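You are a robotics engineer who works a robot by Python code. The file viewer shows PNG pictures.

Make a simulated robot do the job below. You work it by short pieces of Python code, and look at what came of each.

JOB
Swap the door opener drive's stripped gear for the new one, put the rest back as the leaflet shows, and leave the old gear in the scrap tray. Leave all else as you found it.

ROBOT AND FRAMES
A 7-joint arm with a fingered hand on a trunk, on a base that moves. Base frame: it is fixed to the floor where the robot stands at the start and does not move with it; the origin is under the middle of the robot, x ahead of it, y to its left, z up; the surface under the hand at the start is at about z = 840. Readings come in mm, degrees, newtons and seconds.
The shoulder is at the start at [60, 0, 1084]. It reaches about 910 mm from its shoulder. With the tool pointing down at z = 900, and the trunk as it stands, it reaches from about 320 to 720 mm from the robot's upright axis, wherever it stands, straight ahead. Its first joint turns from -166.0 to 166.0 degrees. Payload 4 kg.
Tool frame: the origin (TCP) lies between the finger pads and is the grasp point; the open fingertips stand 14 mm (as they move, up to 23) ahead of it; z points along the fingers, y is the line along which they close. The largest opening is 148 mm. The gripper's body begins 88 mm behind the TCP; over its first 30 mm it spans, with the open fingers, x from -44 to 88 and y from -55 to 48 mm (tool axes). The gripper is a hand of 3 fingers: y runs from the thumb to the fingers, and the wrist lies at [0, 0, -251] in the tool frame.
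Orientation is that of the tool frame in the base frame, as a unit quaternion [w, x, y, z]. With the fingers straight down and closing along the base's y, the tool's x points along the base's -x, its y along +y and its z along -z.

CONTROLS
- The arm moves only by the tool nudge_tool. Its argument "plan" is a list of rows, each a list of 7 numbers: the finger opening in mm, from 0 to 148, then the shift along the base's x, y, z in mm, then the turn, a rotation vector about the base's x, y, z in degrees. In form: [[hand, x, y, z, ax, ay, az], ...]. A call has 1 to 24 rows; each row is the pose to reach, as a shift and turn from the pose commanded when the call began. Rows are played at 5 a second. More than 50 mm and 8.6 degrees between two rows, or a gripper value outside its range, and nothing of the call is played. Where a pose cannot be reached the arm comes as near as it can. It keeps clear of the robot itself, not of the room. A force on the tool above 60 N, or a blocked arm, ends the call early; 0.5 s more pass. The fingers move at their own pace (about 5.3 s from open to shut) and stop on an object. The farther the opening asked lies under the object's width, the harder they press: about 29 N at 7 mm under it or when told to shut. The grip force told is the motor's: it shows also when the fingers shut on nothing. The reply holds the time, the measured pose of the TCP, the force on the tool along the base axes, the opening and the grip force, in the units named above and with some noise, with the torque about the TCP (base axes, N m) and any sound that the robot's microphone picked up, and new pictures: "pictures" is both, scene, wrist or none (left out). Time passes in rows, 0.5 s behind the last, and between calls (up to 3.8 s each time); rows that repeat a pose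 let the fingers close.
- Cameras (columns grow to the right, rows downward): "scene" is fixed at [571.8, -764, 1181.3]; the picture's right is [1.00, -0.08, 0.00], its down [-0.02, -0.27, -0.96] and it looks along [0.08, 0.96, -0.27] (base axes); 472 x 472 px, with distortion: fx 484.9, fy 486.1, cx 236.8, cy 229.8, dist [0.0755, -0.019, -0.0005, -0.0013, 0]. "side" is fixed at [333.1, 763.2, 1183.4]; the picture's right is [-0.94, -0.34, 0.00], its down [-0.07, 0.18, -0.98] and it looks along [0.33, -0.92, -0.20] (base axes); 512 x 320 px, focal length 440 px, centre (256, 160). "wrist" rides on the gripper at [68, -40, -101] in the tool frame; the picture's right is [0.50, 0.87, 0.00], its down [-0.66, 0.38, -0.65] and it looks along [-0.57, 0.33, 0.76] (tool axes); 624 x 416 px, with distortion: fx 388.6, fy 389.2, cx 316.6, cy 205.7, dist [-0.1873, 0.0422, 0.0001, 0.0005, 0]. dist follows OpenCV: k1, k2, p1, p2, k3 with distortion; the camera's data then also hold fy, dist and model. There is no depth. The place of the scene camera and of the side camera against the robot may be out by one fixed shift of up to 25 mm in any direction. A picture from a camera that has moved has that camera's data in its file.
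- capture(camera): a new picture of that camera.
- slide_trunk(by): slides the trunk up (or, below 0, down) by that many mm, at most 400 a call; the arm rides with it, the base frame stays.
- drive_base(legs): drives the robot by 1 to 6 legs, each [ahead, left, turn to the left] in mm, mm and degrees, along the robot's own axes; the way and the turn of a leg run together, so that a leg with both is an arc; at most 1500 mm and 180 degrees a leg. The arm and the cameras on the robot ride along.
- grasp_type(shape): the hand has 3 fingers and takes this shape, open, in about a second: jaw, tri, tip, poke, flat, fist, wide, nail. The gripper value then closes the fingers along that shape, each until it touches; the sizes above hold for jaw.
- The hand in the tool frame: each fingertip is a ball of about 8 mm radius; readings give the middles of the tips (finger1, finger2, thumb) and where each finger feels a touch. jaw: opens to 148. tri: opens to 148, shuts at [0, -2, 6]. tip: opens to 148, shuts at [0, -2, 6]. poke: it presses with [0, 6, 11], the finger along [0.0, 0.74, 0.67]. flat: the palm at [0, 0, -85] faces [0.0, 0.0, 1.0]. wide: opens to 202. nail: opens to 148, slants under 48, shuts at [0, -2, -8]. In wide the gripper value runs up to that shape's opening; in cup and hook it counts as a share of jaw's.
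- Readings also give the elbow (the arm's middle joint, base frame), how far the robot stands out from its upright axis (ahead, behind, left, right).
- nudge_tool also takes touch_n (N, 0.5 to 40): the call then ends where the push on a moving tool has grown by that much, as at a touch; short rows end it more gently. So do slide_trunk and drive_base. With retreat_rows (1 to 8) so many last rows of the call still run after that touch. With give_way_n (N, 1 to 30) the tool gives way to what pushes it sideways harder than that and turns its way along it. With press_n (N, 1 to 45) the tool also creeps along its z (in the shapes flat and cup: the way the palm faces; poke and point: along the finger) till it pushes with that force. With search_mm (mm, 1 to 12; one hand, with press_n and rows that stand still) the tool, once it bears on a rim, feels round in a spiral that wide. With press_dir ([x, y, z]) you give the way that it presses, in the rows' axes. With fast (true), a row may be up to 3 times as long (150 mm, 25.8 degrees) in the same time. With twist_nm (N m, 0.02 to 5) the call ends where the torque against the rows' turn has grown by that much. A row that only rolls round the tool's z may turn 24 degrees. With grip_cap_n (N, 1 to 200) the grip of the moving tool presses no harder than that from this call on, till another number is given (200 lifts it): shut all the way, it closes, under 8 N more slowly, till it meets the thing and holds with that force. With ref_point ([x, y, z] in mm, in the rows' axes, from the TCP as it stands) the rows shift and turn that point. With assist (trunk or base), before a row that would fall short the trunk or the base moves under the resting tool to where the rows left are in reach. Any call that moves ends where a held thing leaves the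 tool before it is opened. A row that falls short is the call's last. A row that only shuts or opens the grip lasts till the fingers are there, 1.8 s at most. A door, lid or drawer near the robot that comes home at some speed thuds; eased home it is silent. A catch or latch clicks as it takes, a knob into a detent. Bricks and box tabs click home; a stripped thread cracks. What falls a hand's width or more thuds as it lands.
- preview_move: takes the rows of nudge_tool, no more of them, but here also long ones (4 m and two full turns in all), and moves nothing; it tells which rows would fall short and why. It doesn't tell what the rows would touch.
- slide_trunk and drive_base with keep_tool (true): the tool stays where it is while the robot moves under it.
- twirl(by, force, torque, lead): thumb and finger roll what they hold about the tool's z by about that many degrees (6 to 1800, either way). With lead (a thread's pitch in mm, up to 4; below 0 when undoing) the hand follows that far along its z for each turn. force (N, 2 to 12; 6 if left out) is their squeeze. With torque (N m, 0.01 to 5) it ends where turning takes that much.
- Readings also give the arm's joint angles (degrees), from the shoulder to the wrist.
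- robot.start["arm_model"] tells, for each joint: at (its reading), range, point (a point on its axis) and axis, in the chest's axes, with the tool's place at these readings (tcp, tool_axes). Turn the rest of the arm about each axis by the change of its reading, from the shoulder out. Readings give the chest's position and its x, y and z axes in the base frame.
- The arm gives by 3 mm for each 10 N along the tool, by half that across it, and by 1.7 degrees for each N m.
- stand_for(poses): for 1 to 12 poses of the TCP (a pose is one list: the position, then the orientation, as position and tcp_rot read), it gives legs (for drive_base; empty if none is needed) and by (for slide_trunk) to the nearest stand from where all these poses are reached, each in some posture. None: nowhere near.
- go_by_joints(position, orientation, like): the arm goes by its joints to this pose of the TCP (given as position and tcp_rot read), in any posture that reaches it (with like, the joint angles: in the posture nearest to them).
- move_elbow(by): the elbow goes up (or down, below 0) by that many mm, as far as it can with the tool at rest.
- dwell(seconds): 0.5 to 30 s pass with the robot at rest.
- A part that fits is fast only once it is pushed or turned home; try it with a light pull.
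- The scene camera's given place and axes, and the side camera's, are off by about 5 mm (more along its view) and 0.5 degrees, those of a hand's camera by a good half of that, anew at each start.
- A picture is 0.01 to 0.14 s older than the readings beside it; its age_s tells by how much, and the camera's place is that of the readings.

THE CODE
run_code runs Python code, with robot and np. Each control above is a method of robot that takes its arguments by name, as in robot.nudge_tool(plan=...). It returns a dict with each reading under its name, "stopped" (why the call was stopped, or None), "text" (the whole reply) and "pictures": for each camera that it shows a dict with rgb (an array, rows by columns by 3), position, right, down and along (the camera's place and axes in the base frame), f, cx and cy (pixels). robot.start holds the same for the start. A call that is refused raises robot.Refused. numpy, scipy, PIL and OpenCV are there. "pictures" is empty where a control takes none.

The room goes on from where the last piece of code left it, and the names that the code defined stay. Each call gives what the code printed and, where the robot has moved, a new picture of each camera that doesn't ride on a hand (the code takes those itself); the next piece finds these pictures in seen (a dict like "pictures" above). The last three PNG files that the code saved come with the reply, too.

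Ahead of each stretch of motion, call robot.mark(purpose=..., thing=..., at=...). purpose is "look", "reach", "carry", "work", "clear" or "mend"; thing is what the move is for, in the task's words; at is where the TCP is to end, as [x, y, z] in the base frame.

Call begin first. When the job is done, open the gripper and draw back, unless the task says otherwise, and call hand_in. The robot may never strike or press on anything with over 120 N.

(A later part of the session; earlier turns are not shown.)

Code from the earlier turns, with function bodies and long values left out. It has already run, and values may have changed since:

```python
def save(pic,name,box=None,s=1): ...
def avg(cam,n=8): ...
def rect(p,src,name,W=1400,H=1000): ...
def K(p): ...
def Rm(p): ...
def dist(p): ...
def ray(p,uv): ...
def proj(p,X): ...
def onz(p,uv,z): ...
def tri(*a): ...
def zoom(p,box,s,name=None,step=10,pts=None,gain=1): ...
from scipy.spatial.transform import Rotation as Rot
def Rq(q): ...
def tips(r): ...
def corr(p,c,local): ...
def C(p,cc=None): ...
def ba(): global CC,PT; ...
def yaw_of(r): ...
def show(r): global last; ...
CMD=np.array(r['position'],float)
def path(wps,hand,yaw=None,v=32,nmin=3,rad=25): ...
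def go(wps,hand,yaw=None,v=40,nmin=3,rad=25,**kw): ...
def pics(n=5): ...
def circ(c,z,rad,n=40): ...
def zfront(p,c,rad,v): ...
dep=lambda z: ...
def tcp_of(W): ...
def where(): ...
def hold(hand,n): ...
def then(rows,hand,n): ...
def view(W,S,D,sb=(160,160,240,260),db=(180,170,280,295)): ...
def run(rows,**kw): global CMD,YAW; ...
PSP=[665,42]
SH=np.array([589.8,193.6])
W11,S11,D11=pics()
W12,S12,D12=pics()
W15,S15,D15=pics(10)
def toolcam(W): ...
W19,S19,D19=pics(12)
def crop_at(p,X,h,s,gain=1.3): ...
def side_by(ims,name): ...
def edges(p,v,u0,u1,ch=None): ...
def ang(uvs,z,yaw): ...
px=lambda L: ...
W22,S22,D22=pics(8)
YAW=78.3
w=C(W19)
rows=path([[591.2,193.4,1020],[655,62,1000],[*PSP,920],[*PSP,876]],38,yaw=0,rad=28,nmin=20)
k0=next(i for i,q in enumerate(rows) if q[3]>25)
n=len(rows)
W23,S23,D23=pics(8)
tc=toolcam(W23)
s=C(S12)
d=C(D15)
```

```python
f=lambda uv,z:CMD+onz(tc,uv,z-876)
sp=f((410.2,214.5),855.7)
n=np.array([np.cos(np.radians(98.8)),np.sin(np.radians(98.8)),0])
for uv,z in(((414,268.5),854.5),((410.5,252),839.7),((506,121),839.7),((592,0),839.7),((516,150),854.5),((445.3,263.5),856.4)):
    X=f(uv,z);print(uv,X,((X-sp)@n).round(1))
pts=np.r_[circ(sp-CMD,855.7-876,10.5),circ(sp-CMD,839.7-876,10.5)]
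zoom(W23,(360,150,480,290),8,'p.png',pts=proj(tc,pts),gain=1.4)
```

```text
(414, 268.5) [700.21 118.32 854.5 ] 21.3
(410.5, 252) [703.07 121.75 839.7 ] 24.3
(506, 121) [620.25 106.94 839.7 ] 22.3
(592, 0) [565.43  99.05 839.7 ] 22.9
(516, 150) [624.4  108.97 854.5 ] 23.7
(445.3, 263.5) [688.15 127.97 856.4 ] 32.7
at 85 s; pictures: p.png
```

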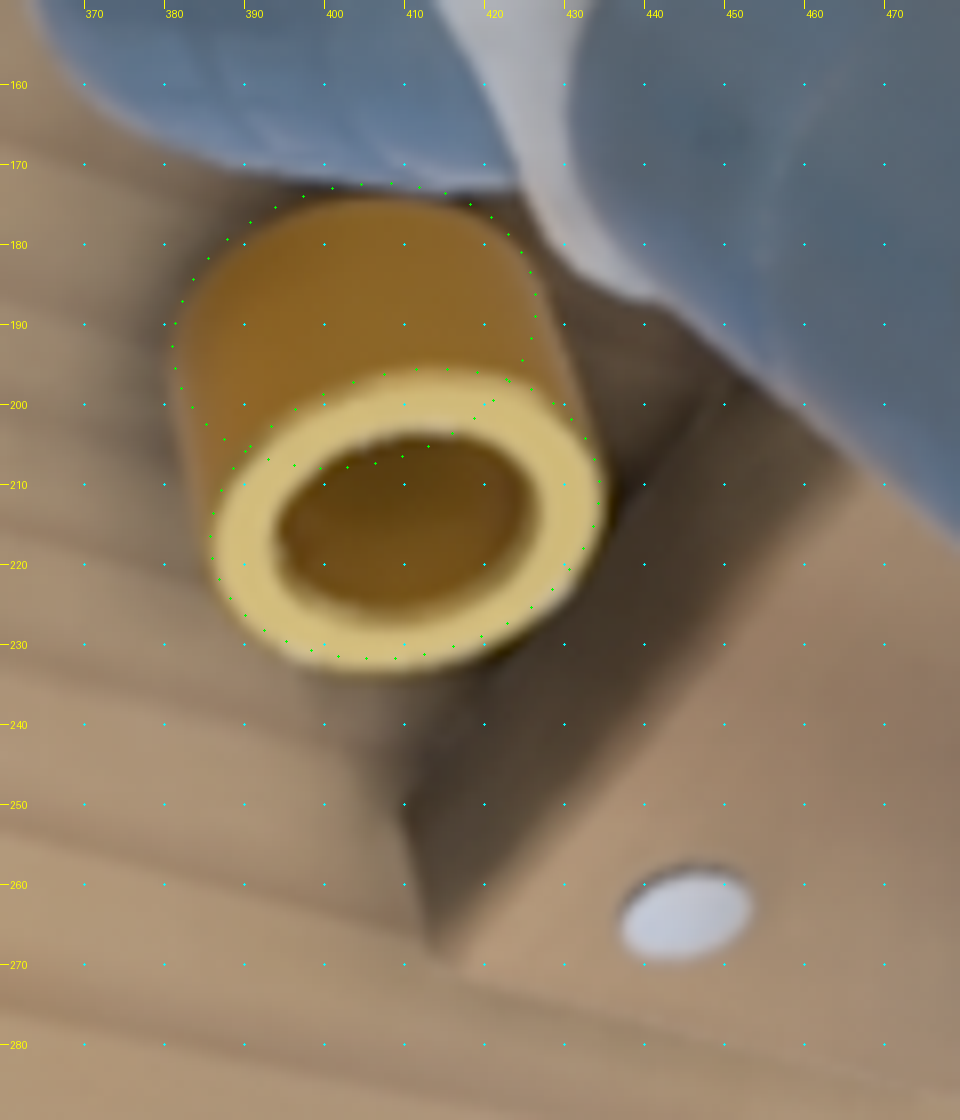

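```python
PSP2=[672.4,90.3]
robot.mark(purpose='reach',thing='brass spacer',at=[*PSP2,855.5])
r=go([[*PSP2,875]],31,yaw=9,v=20)
W24,S24,D24=pics(5)
Rz=lambda a:Rot.from_euler('z',a,degrees=True)
zoom(W24,(116,0,516,300),3,'w.png',50,pts=proj(tc,Rz(-YAW).apply(circ(sp-CMD,855.7-CMD[2],10.5))))
```

```text
t: 86.0 | position: [670.7, 90.4, 874.3] | wrist_force: [-0.6, 0.5, -1.6] | moment: [-0.02, 0.03, 0.01] | opening: 29.4 | finger_force: 0.0 | fingertips: [[18.6, 10.8, 5.2], [-18.7, 11.1, 6.7], [0.2, -22.8, 6.0]] | joint angles: [-15.5, 42.2, -8.0, 89.1, 7.1, 49.4, -94.1] | joints allow a turn about the tool's z of: [300.0, -120.0] | rot [0.   0.11 8.95]
  tcp [671.62  90.31 874.77] [0.07 0.1  9.02] cmd [672.4  90.3 875. ] 9.0 preview [671.66  90.3  874.97]
at 86 s; pictures: scene, side, w.png
```

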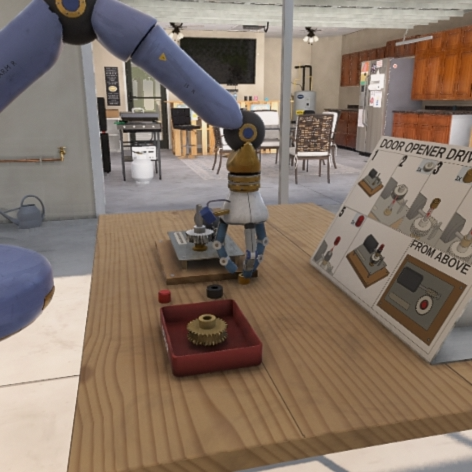

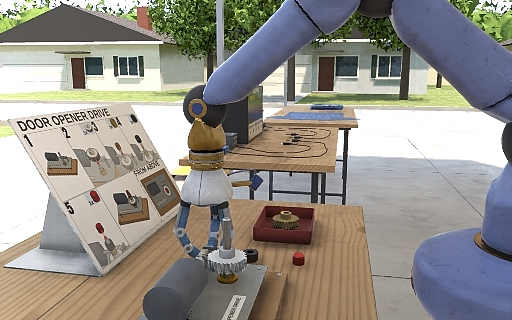

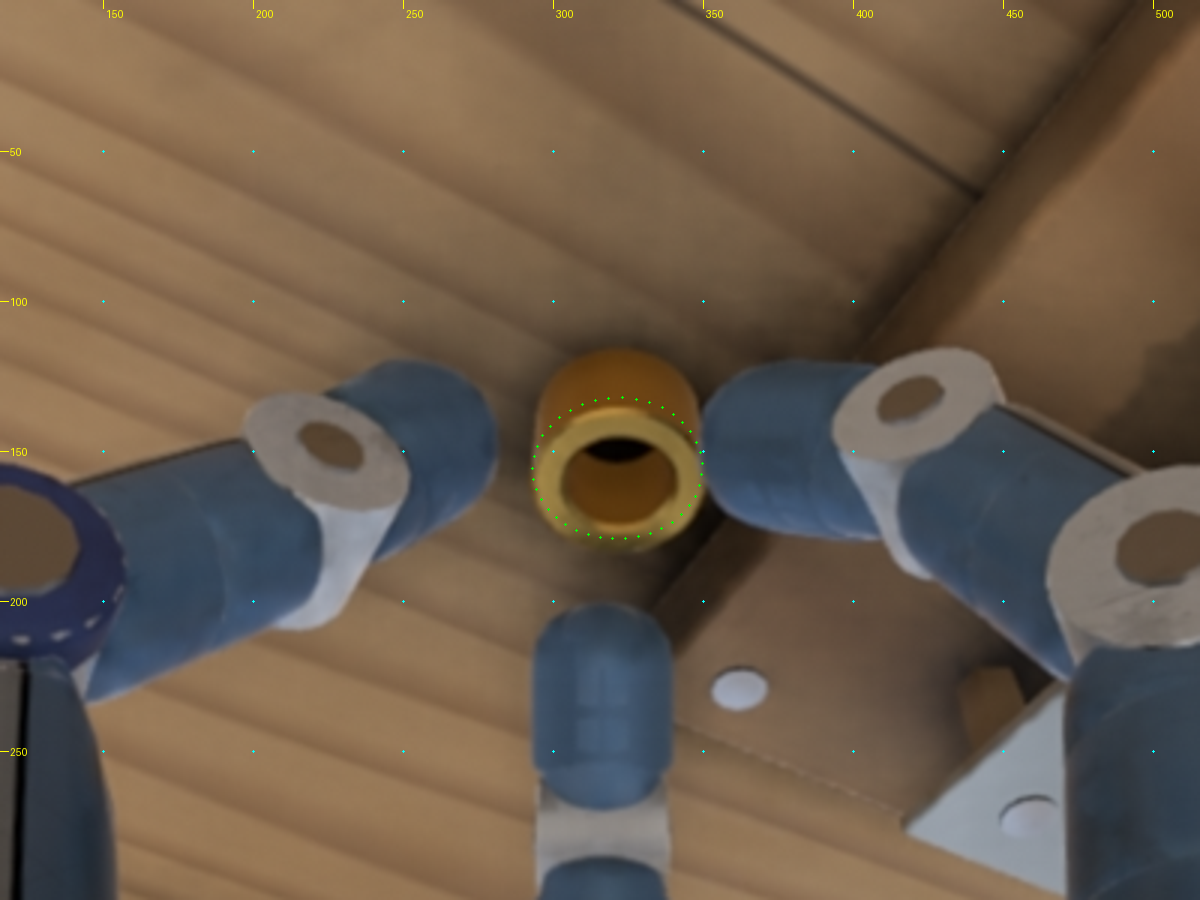

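```python
r=run([[31,1.2,1.4,-z,0,0,0] for z in (3,7,11,14.5,17.5,19.3)],touch_n=3)
if not r['stopped']:
    r=run([[12,0,0,-.7,0,0,0]]*4)
W25,S25,D25=pics(5)
side_by([zoom(W25,(230,90,400,260),5),zoom(W11,(230,90,400,260),5)],'p.png')
```

```text
t: 87.6 | position: [674.1, 91.2, 855.5] | wrist_force: [0.0, -0.1, 0.7] | moment: [0.04, 0.01, 0.02] | opening: 29.9 | finger_force: 0.0 | fingertips: [[19.7, 11.4, 5.4], [-20.1, 11.3, 5.4], [0.2, -22.8, 6.0]] | touch: [[19.5, 11.3, 15.0], -, -] | joint angles: [-15.3, 44.3, -7.6, 89.0, 7.3, 47.3, -94.0] | joints allow a turn about the tool's z of: [300.0, -120.0] | rot [0.   0.11 8.95]
  tcp [673.96  91.03 855.56] [-0.07  0.11  8.92] cmd [673.6  91.7 855.7] 9.0 preview [672.94  91.69 854.6 ]
t: 89.5 | position: [673.1, 90.9, 854.1] | wrist_force: [0.7, 0.2, 0.2] | mean force: [0.17, -0.03, -0.03] | moment: [0.02, 0.01, 0.02] | opening: 19.1 | finger_force: 29.3 | fingertips: [[15.2, 2.7, 4.1], [-14.3, 10.4, 4.6], [-0.5, -12.1, 2.5]] | touch: [[9.6, 2.1, 3.7], [-10.2, 8.4, 5.2], [0.7, -6.6, 3.7]] | joint angles: [-15.3, 44.3, -7.6, 89.1, 7.3, 47.2, -94.0] | joints allow a turn about the tool's z of: [300.0, -120.0] | rot [0.   0.11 8.95]
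  tcp [673.33  91.41 855.  ] [-0.01  0.08  8.95] cmd [673.6  91.7 855. ] 9.0 preview [672.86  91.69 854.73]
at 89 s; pictures: scene, side, p.png
```

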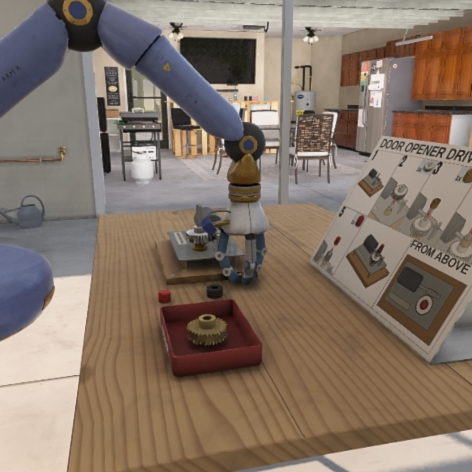

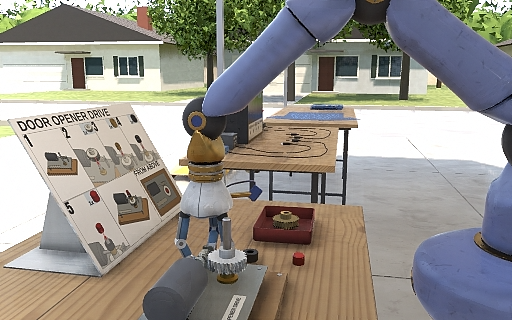

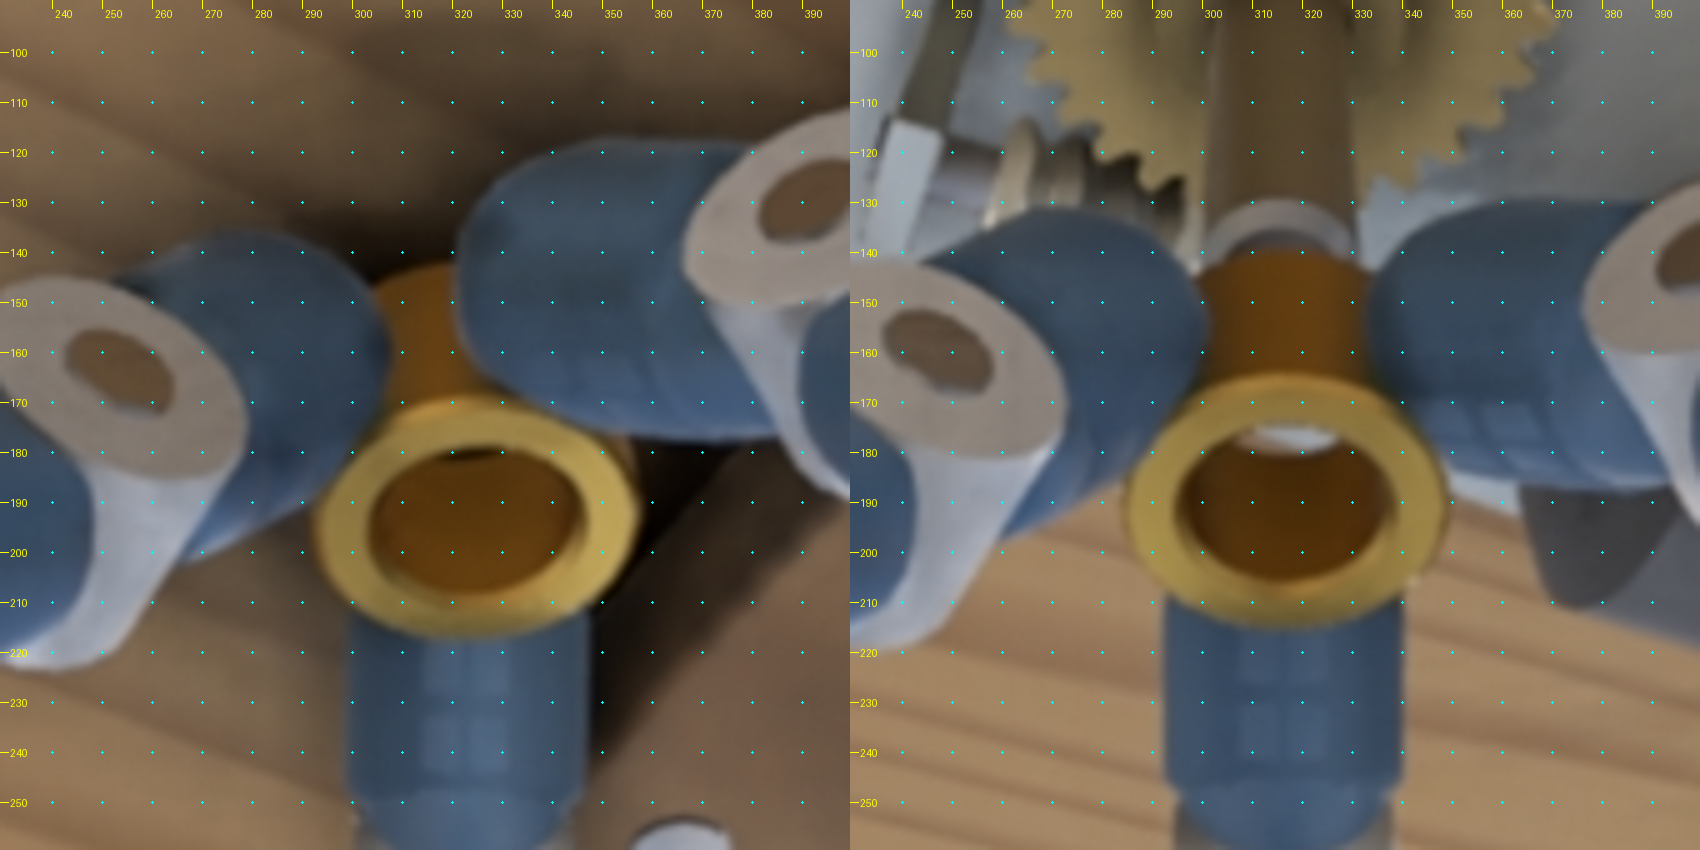

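```python
robot.mark(purpose='carry',thing='brass spacer',at=[*SH,943.5])
r=run([[12,0,-.5,z,0,0,0] for z in (4,12,22)])
W26,S26,D26=pics(5)
side_by([zoom(W26,(230,90,400,260),5),zoom(W25,(230,90,400,260),5)],'p.png')
```

```text
t: 90.5 | position: [673.8, 91.7, 877.2] | wrist_force: [-0.6, -0.3, 0.5] | moment: [0.01, -0.01, -0.01] | opening: 2.3 | finger_force: 0.0 | fingertips: [[-3.9, 7.8, -0.8], [-12.7, -3.3, 4.3], [0.2, -5.3, 1.5]] | joint angles: [-15.3, 42.0, -7.6, 88.7, 6.7, 49.8, -93.7] | joints allow a turn about the tool's z of: [300.0, -120.0] | stopped in row 3: the held thing left the tool; the commanded pose is now the measured one | rot [0.   0.   8.83]
  STOP: stopped in row 3: the held thing left the tool; the commanded pose is now the measured one
  tcp [674.24  91.32 877.56] [ 0.11 -0.12  8.95] cmd [674.24  91.32 877.56] 9.0 preview [668.56  90.42 873.33]
at 91 s; pictures: scene, side, p.png
```

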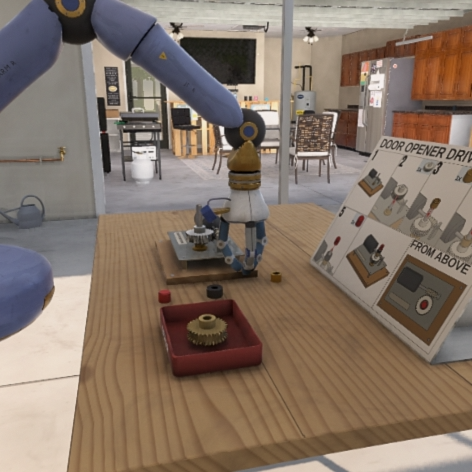

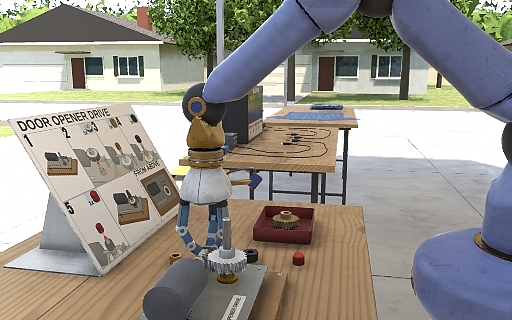

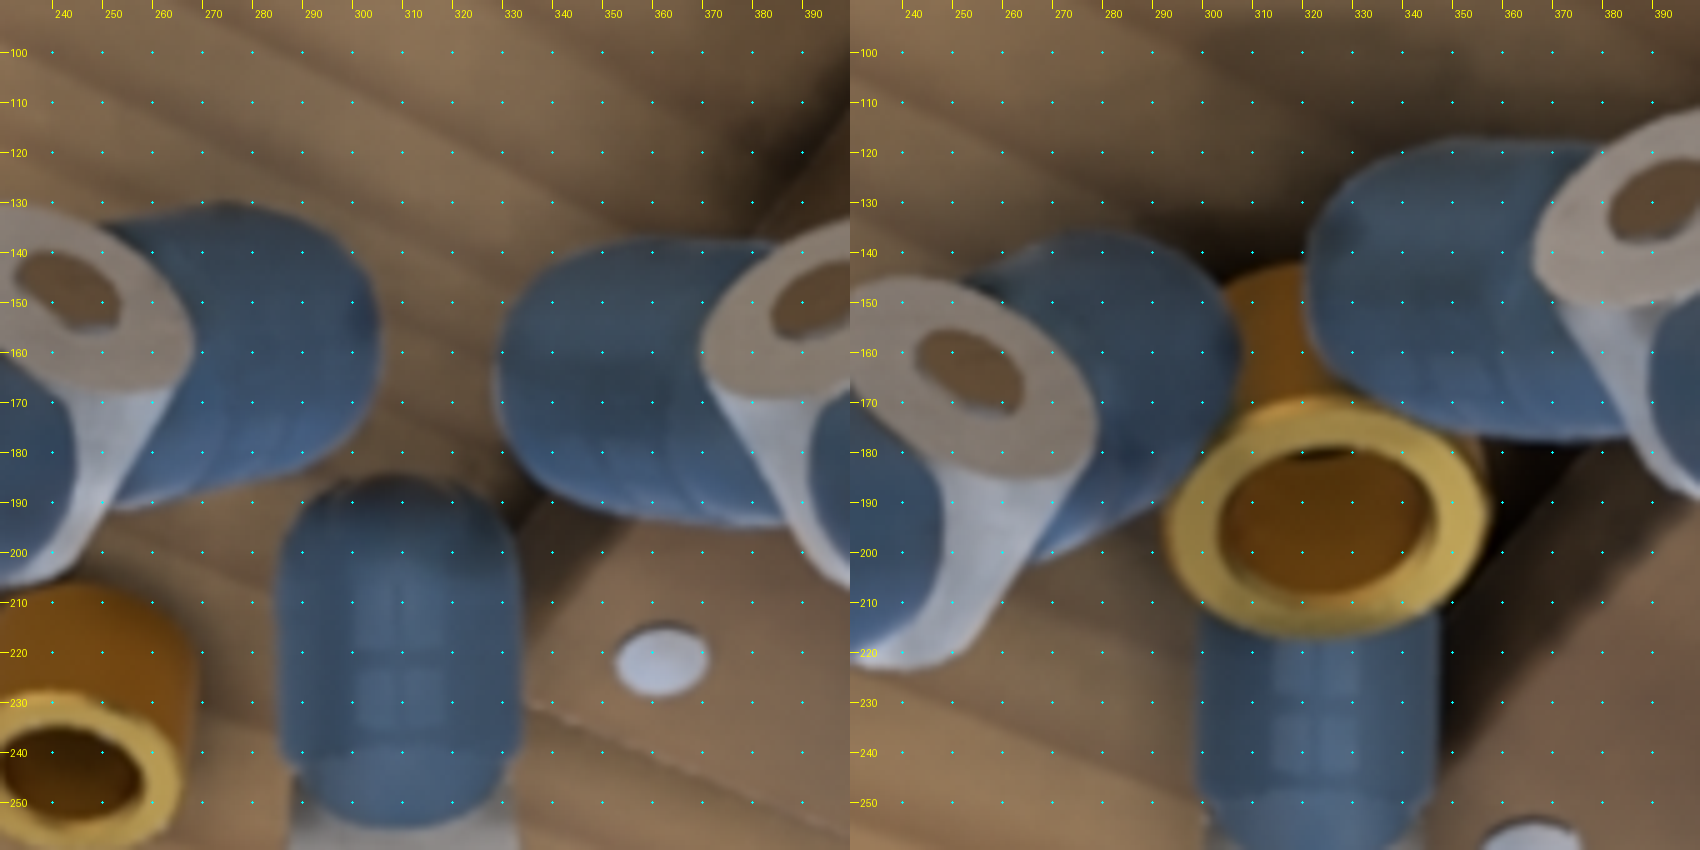

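```python
zoom(W26,(190,180,300,290),9,'w.png',gain=1.2)
side_by([zoom(S26,(255,258,295,298),18,gain=1.2),zoom(D26,(155,238,195,278),18)],'p.png')
def fw(uv,z): return CMD+Rz(YAW).apply(onz(tc,uv,z-CMD[2]))
print(fw((243.5,244.5),856.3),onz(C(W26),(243.5,244.5),856.3))
```

```text
[734.63  96.81 856.3 ] [735.47  96.63 856.3 ]
at 91 s; pictures: w.png, p.png
```

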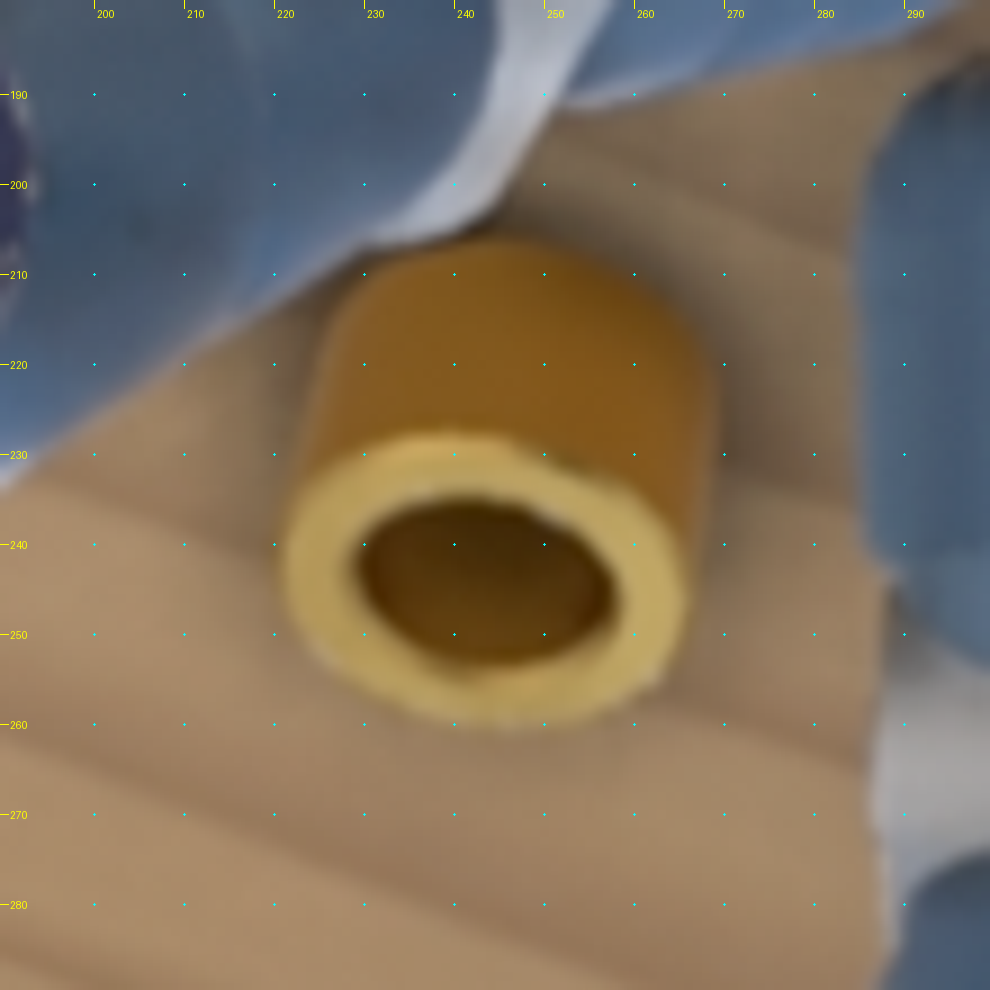

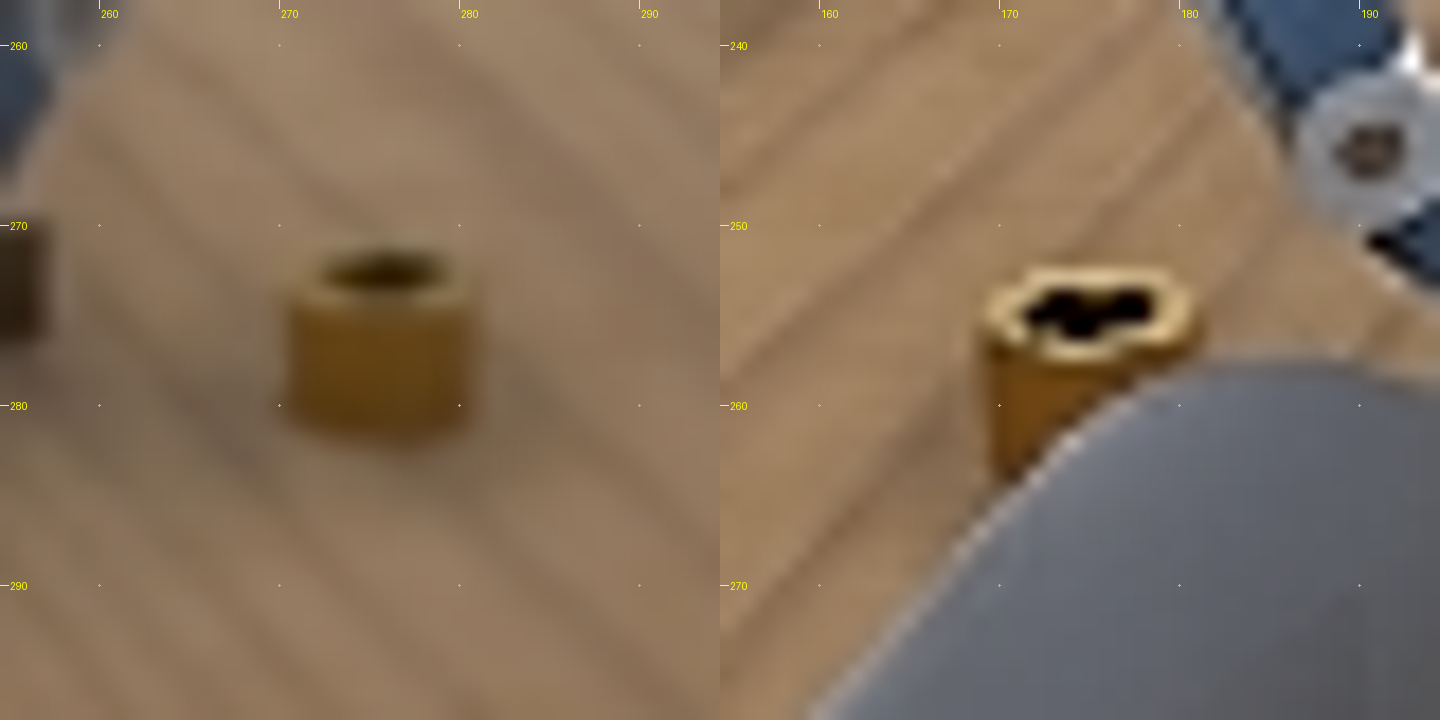

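```python
print(tri((C(S26),(275.7,272.8)),(C(D26),(175,254.9))))
PSP2=[735.3,97.3]
robot.mark(purpose='mend',thing='brass spacer',at=[*PSP2,855])
r=go([[*PSP2,872]],35,yaw=22,v=14)
W27,S27,D27=pics(5)
zoom(W27,(216,80,416,280),5,'w.png',10,pts=proj(tc,circ([0.4,0.05],856.3-CMD[2],10.5)))
```

```text
(array([735.6,  97.6, 856.3]), [0.1, 0.1])
t: 92.7 | position: [734.1, 98.5, 871.1] | wrist_force: [0.4, 0.4, -0.4] | moment: [0.02, 0.01, 0.0] | opening: 34.1 | finger_force: 0.0 | fingertips: [[21.4, 12.9, 6.1], [-21.9, 12.6, 6.3], [0.6, -24.9, 6.7]] | joint angles: [-11.7, 52.1, -3.9, 69.7, 3.8, 58.4, -104.6] | joints allow a turn about the tool's z of: [300.0, -90.0] | rot [ 0.12  0.   21.9 ]
  tcp [733.96  97.6  871.87] [ 0.22  0.05 21.9 ] cmd [735.3  97.3 872. ] 22.0 preview [734.11  97.15 872.37]
at 93 s; pictures: scene, side, w.png
```

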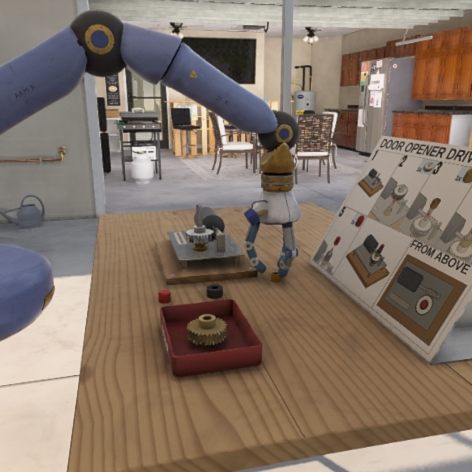

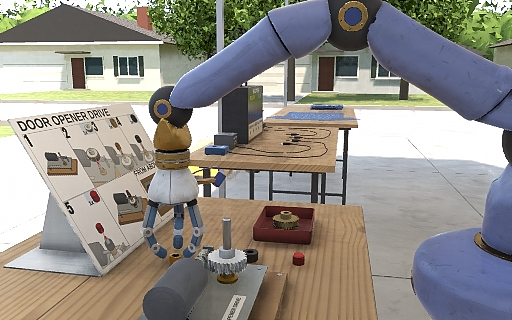

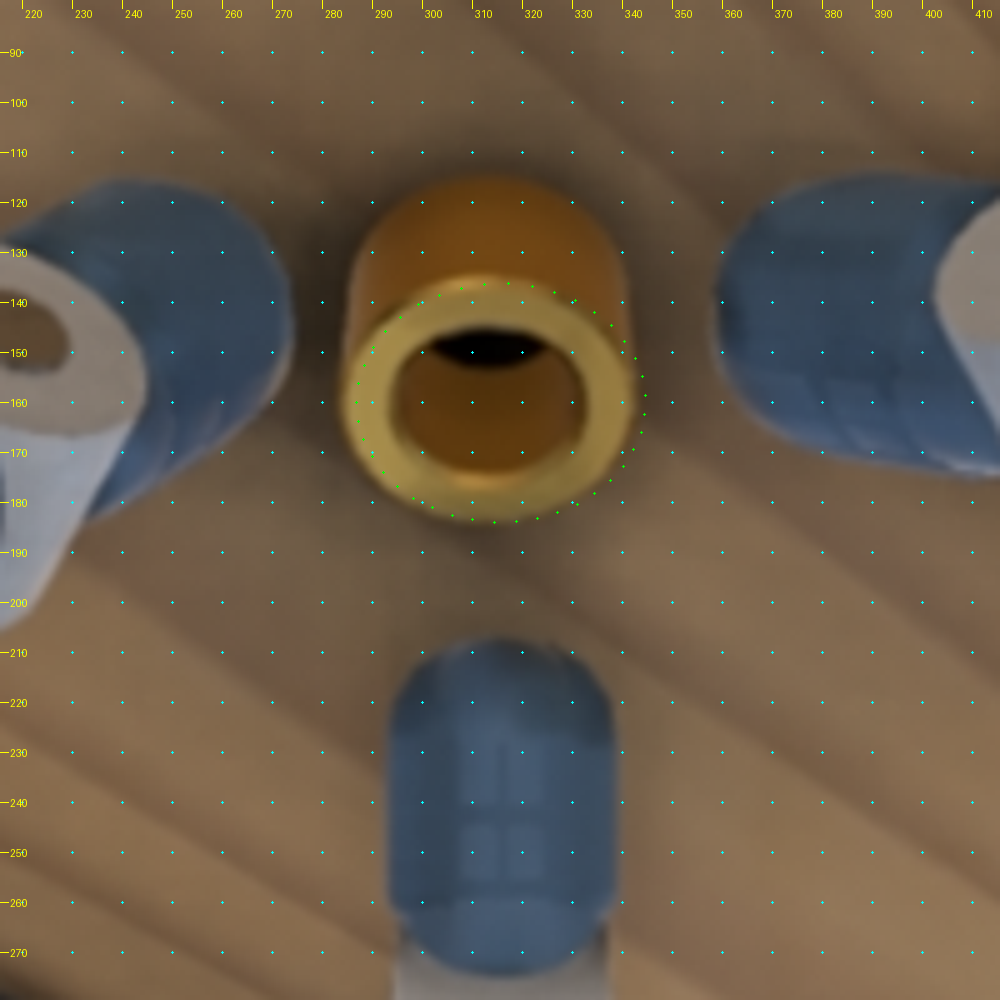

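```python
r=run([[35,.6,-.8,-z,0,0,0] for z in (4,10,14,15.8)])
r=run([[12,0,0,-1,0,0,0]]*4,grip_cap_n=12)
W28,S28,D28=pics(5)
side_by([zoom(W28,(230,90,400,260),5),zoom(W11,(230,90,400,260),5)],'p.png')
```

```text
t: 93.8 | position: [735.5, 96.2, 856.5] | wrist_force: [0.0, 0.3, -0.8] | moment: [-0.03, 0.0, 0.05] | opening: 34.1 | finger_force: 0.1 | fingertips: [[21.4, 12.9, 6.1], [-21.9, 12.6, 6.3], [0.6, -24.9, 6.7]] | joint angles: [-11.5, 53.5, -3.7, 69.9, 3.7, 56.7, -104.6] | joints allow a turn about the tool's z of: [310.0, -90.0] | rot [ 0.12  0.   21.9 ]
  tcp [735.36  96.76 856.92] [ 0.15 -0.   21.92] cmd [735.9  96.5 856.2] 22.0 preview [734.44  96.15 856.37]
t: 95.0 | position: [734.3, 96.3, 854.3] | wrist_force: [-0.3, -1.2, 0.3] | mean force: [-0.09, -0.18, -0.18] | moment: [0.03, 0.0, -0.03] | opening: 20.0 | finger_force: 11.5 | fingertips: [[13.5, 6.7, 4.9], [-14.2, 7.1, 5.2], [-0.2, -17.1, 4.5]] | touch: [[9.3, 4.5, 5.1], [-9.4, 6.1, 5.2], [-0.2, -11.2, 4.6]] | joint angles: [-11.5, 53.7, -3.7, 69.9, 3.7, 56.5, -104.6] | joints allow a turn about the tool's z of: [310.0, -90.0] | rot [ 0.12  0.   21.9 ]
  tcp [734.24  96.45 854.89] [ 0.22  0.02 21.9 ] cmd [735.9  96.5 855.2] 22.0 preview [734.31  96.9  854.87]
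at 95 s; pictures: scene, side, p.png
```

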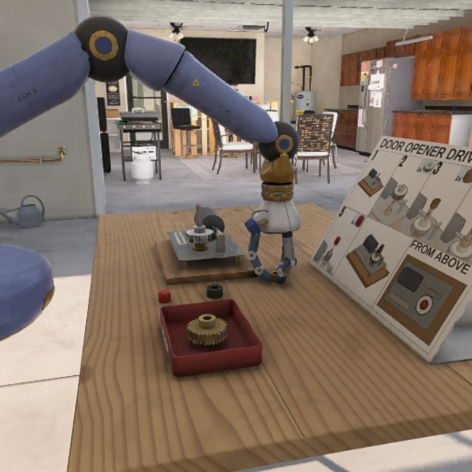

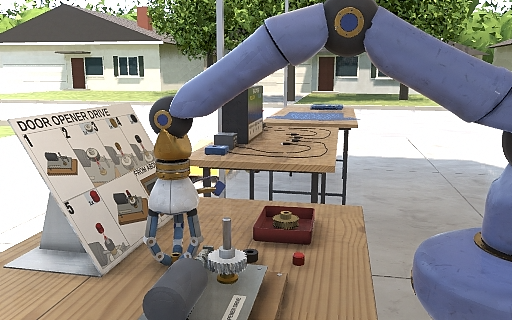

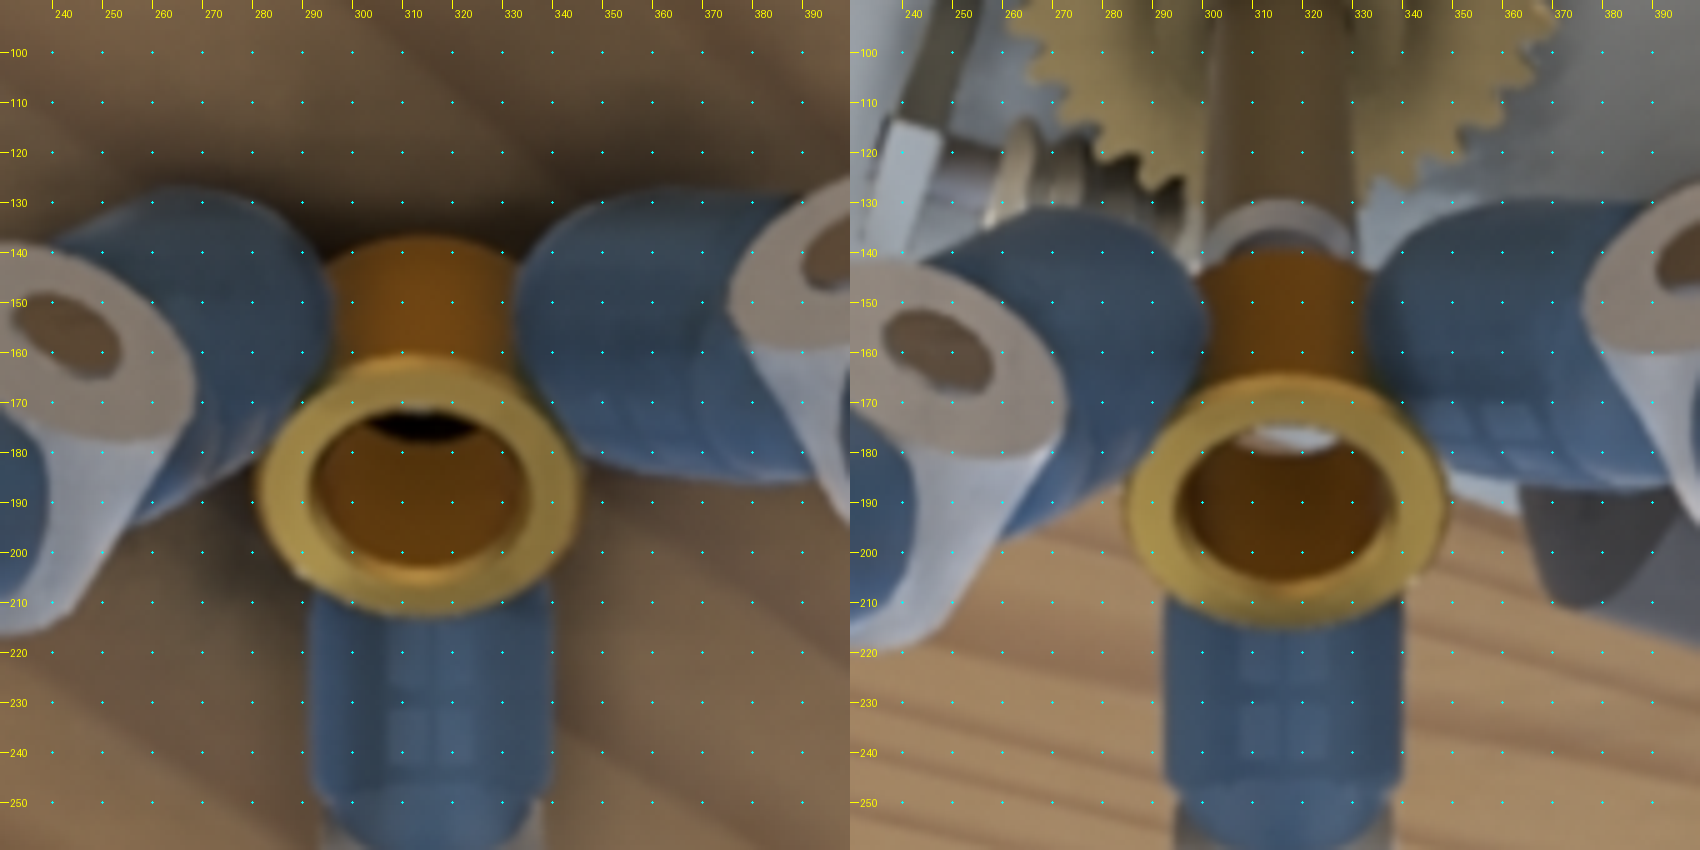

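```python
CMD[0]-=.7
robot.mark(purpose='carry',thing='brass spacer',at=[*SH,943.5])
r=go([[CMD[0],CMD[1],930],[690,128,1012],[SH[0]+12,SH[1]-8,1012],[*SH,1000]],12,yaw=0,rad=45,v=32)
W29,S29,D29=pics(8)
side_by([zoom(W29,(230,50,400,240),5),zoom(W11,(230,50,400,240),5)],'w.png')
side_by([zoom(S29,(178,172,218,222),11,gain=1.2),zoom(S11,(178,172,218,222),11,gain=1.2),zoom(D29,(203,180,249,230),11),zoom(D11,(203,180,249,230),11)],'p.png')
```

```text
t: 98.1 | position: [588.2, 194.4, 1001.3] | wrist_force: [-0.4, -0.4, -0.9] | moment: [-0.01, 0.02, 0.02] | opening: 20.0 | finger_force: 12.3 | fingertips: [[12.7, 8.4, 4.8], [-14.2, 7.1, 5.2], [-0.2, -17.1, 4.5]] | touch: [[9.2, 4.8, 4.9], [-9.8, 6.0, 6.1], [0.1, -11.6, 5.7]] | joint angles: [-30.2, 24.1, -7.7, 95.1, 3.6, 60.9, -68.5] | joints allow a turn about the tool's z of: [280.0, -150.0] | rot [0. 0. 0.]
  tcp [ 589.32  194.2  1000.7 ] [ 0.08 -0.21  0.06] cmd [ 589.8  193.6 1000. ] 0.0 preview [588.77 194.2  999.83]
at 98 s; pictures: scene, side, w.png, p.png
```

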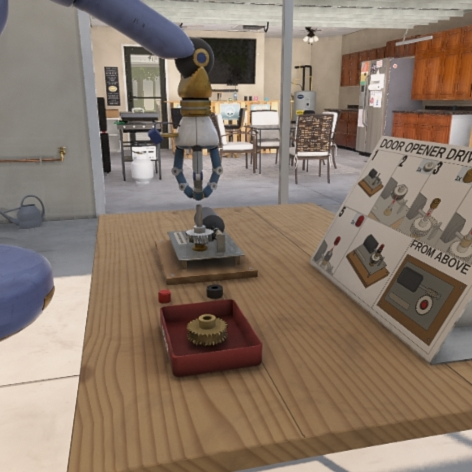

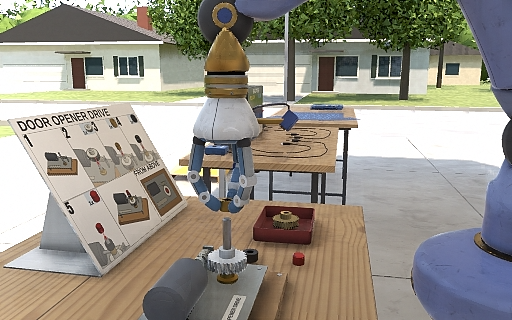

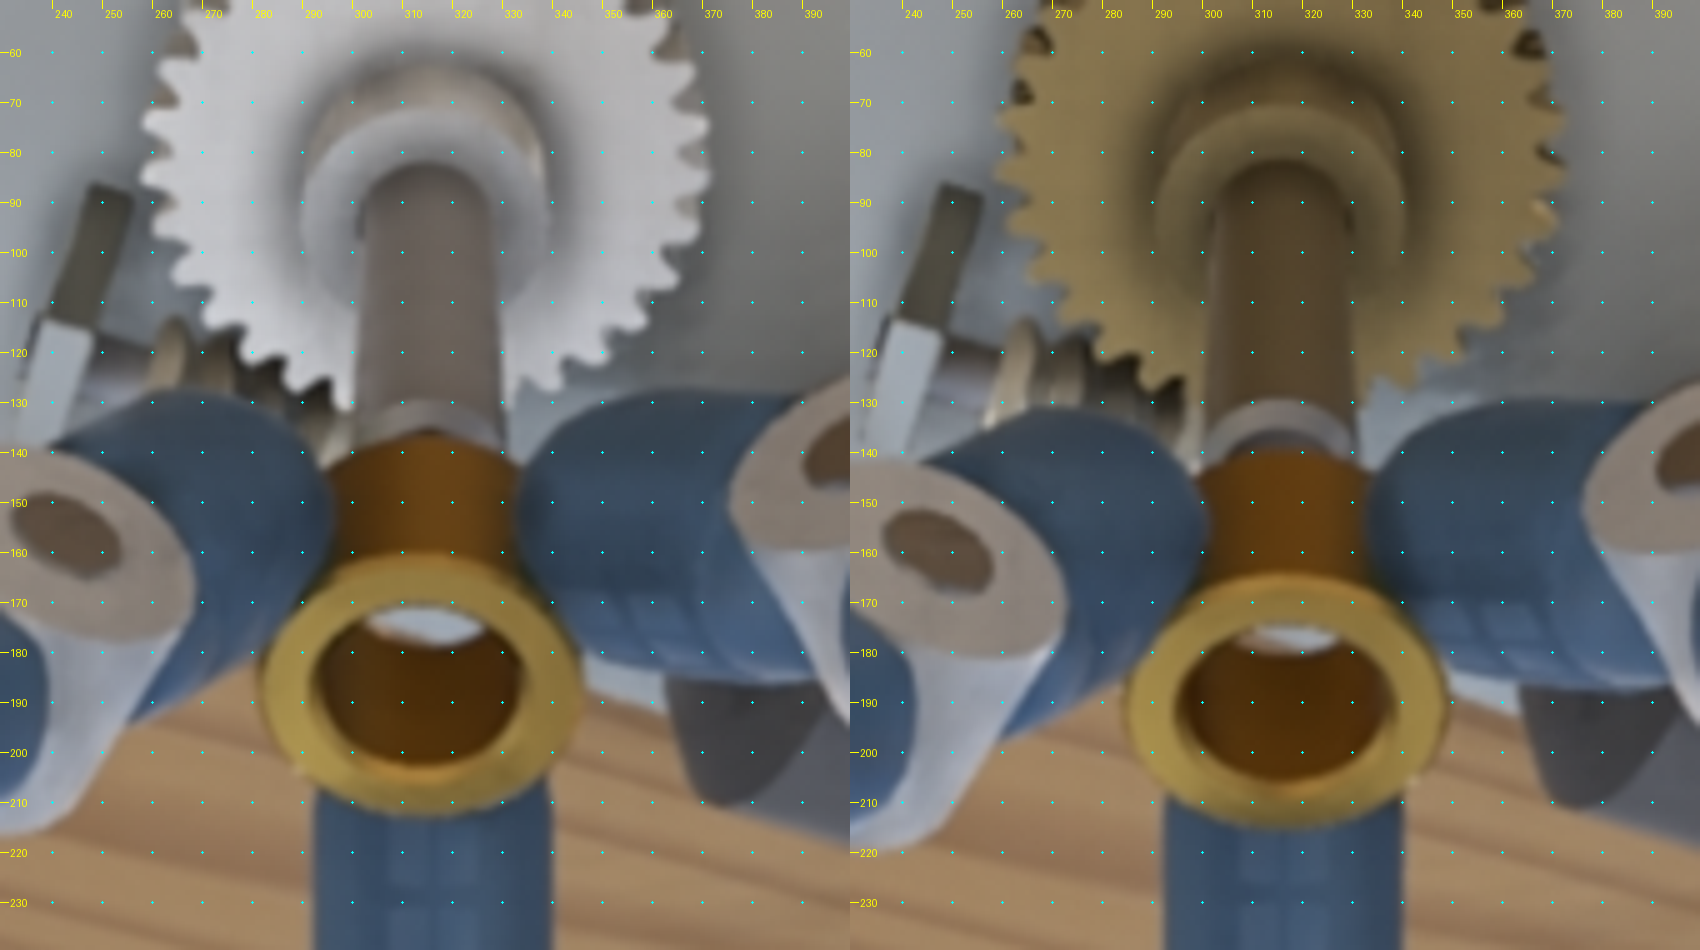

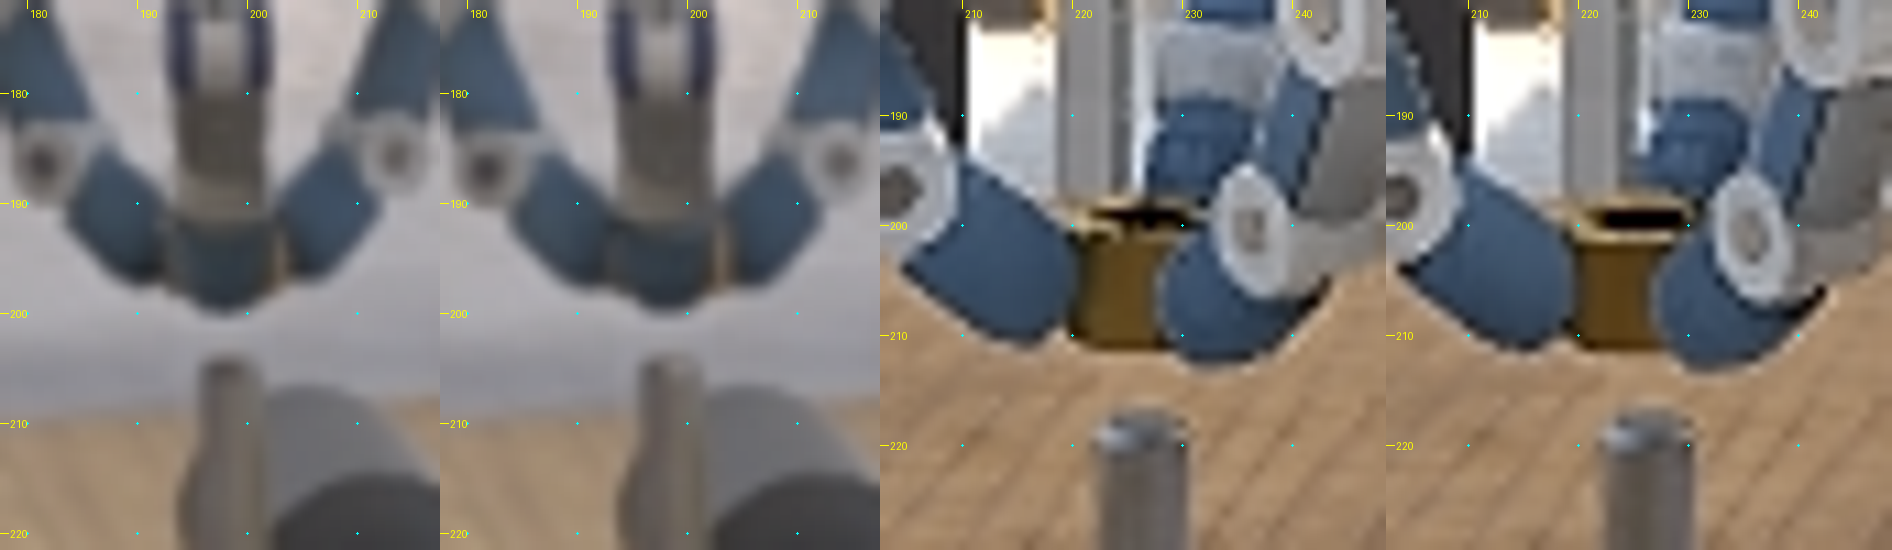

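```python
r=run([[12,.4,.5,-3,0,0,0],[12,.55,.75,-7,0,0,0]])
r=run([[12,0,0,-z,0,0,0] for z in (2,4,6,8,11,15,20,25,30,35,40,44,46.5,48,49.5,51,52.5,54)],touch_n=3)
W30,S30,D30=pics(8);view(W30,S30,D30)
```

```text
t: 98.8 | position: [589.4, 195.1, 992.4] | wrist_force: [0.5, 0.0, -1.2] | moment: [-0.02, -0.04, -0.03] | opening: 20.0 | finger_force: 12.2 | fingertips: [[12.7, 8.4, 4.8], [-14.2, 7.1, 5.2], [-0.2, -15.5, 5.6]] | touch: [[8.5, 5.1, 5.0], [-8.6, 6.5, 4.7], [-0.3, -10.8, 4.9]] | joint angles: [-30.1, 24.7, -7.6, 95.6, 3.7, 60.0, -68.6] | joints allow a turn about the tool's z of: [280.0, -150.0] | rot [0. 0. 0.]
  tcp [589.6  194.47 993.09] [ 0.05 -0.03 -0.05] cmd [590.35 194.35 993.  ] 0.0 preview [589.77 194.   993.2 ]
t: 103.0 | position: [590.0, 193.8, 941.8] | wrist_force: [-0.6, -0.6, 0.3] | moment: [-0.05, 0.0, -0.01] | opening: 20.0 | finger_force: 11.9 | fingertips: [[12.7, 8.4, 4.8], [-14.2, 7.1, 5.2], [-0.2, -15.5, 5.6]] | touch: [[9.4, 5.3, 4.3], [-8.9, 5.6, 5.2], [0.5, -11.1, 5.8]] | joint angles: [-29.5, 28.8, -6.7, 99.0, 4.1, 52.5, -68.9] | joints allow a turn about the tool's z of: [280.0, -150.0] | stopped in row 18: the force on the tool changed by as much as was asked; the commanded pose now lies on the row's line, as far along as the tool got | rot [0. 0. 0.]
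  STOP: stopped in row 18: the force on the tool changed by as much as was asked; the commanded pose now lies on the row's line, as far along as the tool got
  tcp [591.06 194.42 942.47] [ 0.05 -0.09  0.05] cmd [590.35 194.35 942.47] 0.0 preview [589.77 194.   942.2 ]
at 103 s; pictures: scene, side, w.png, f.png
```

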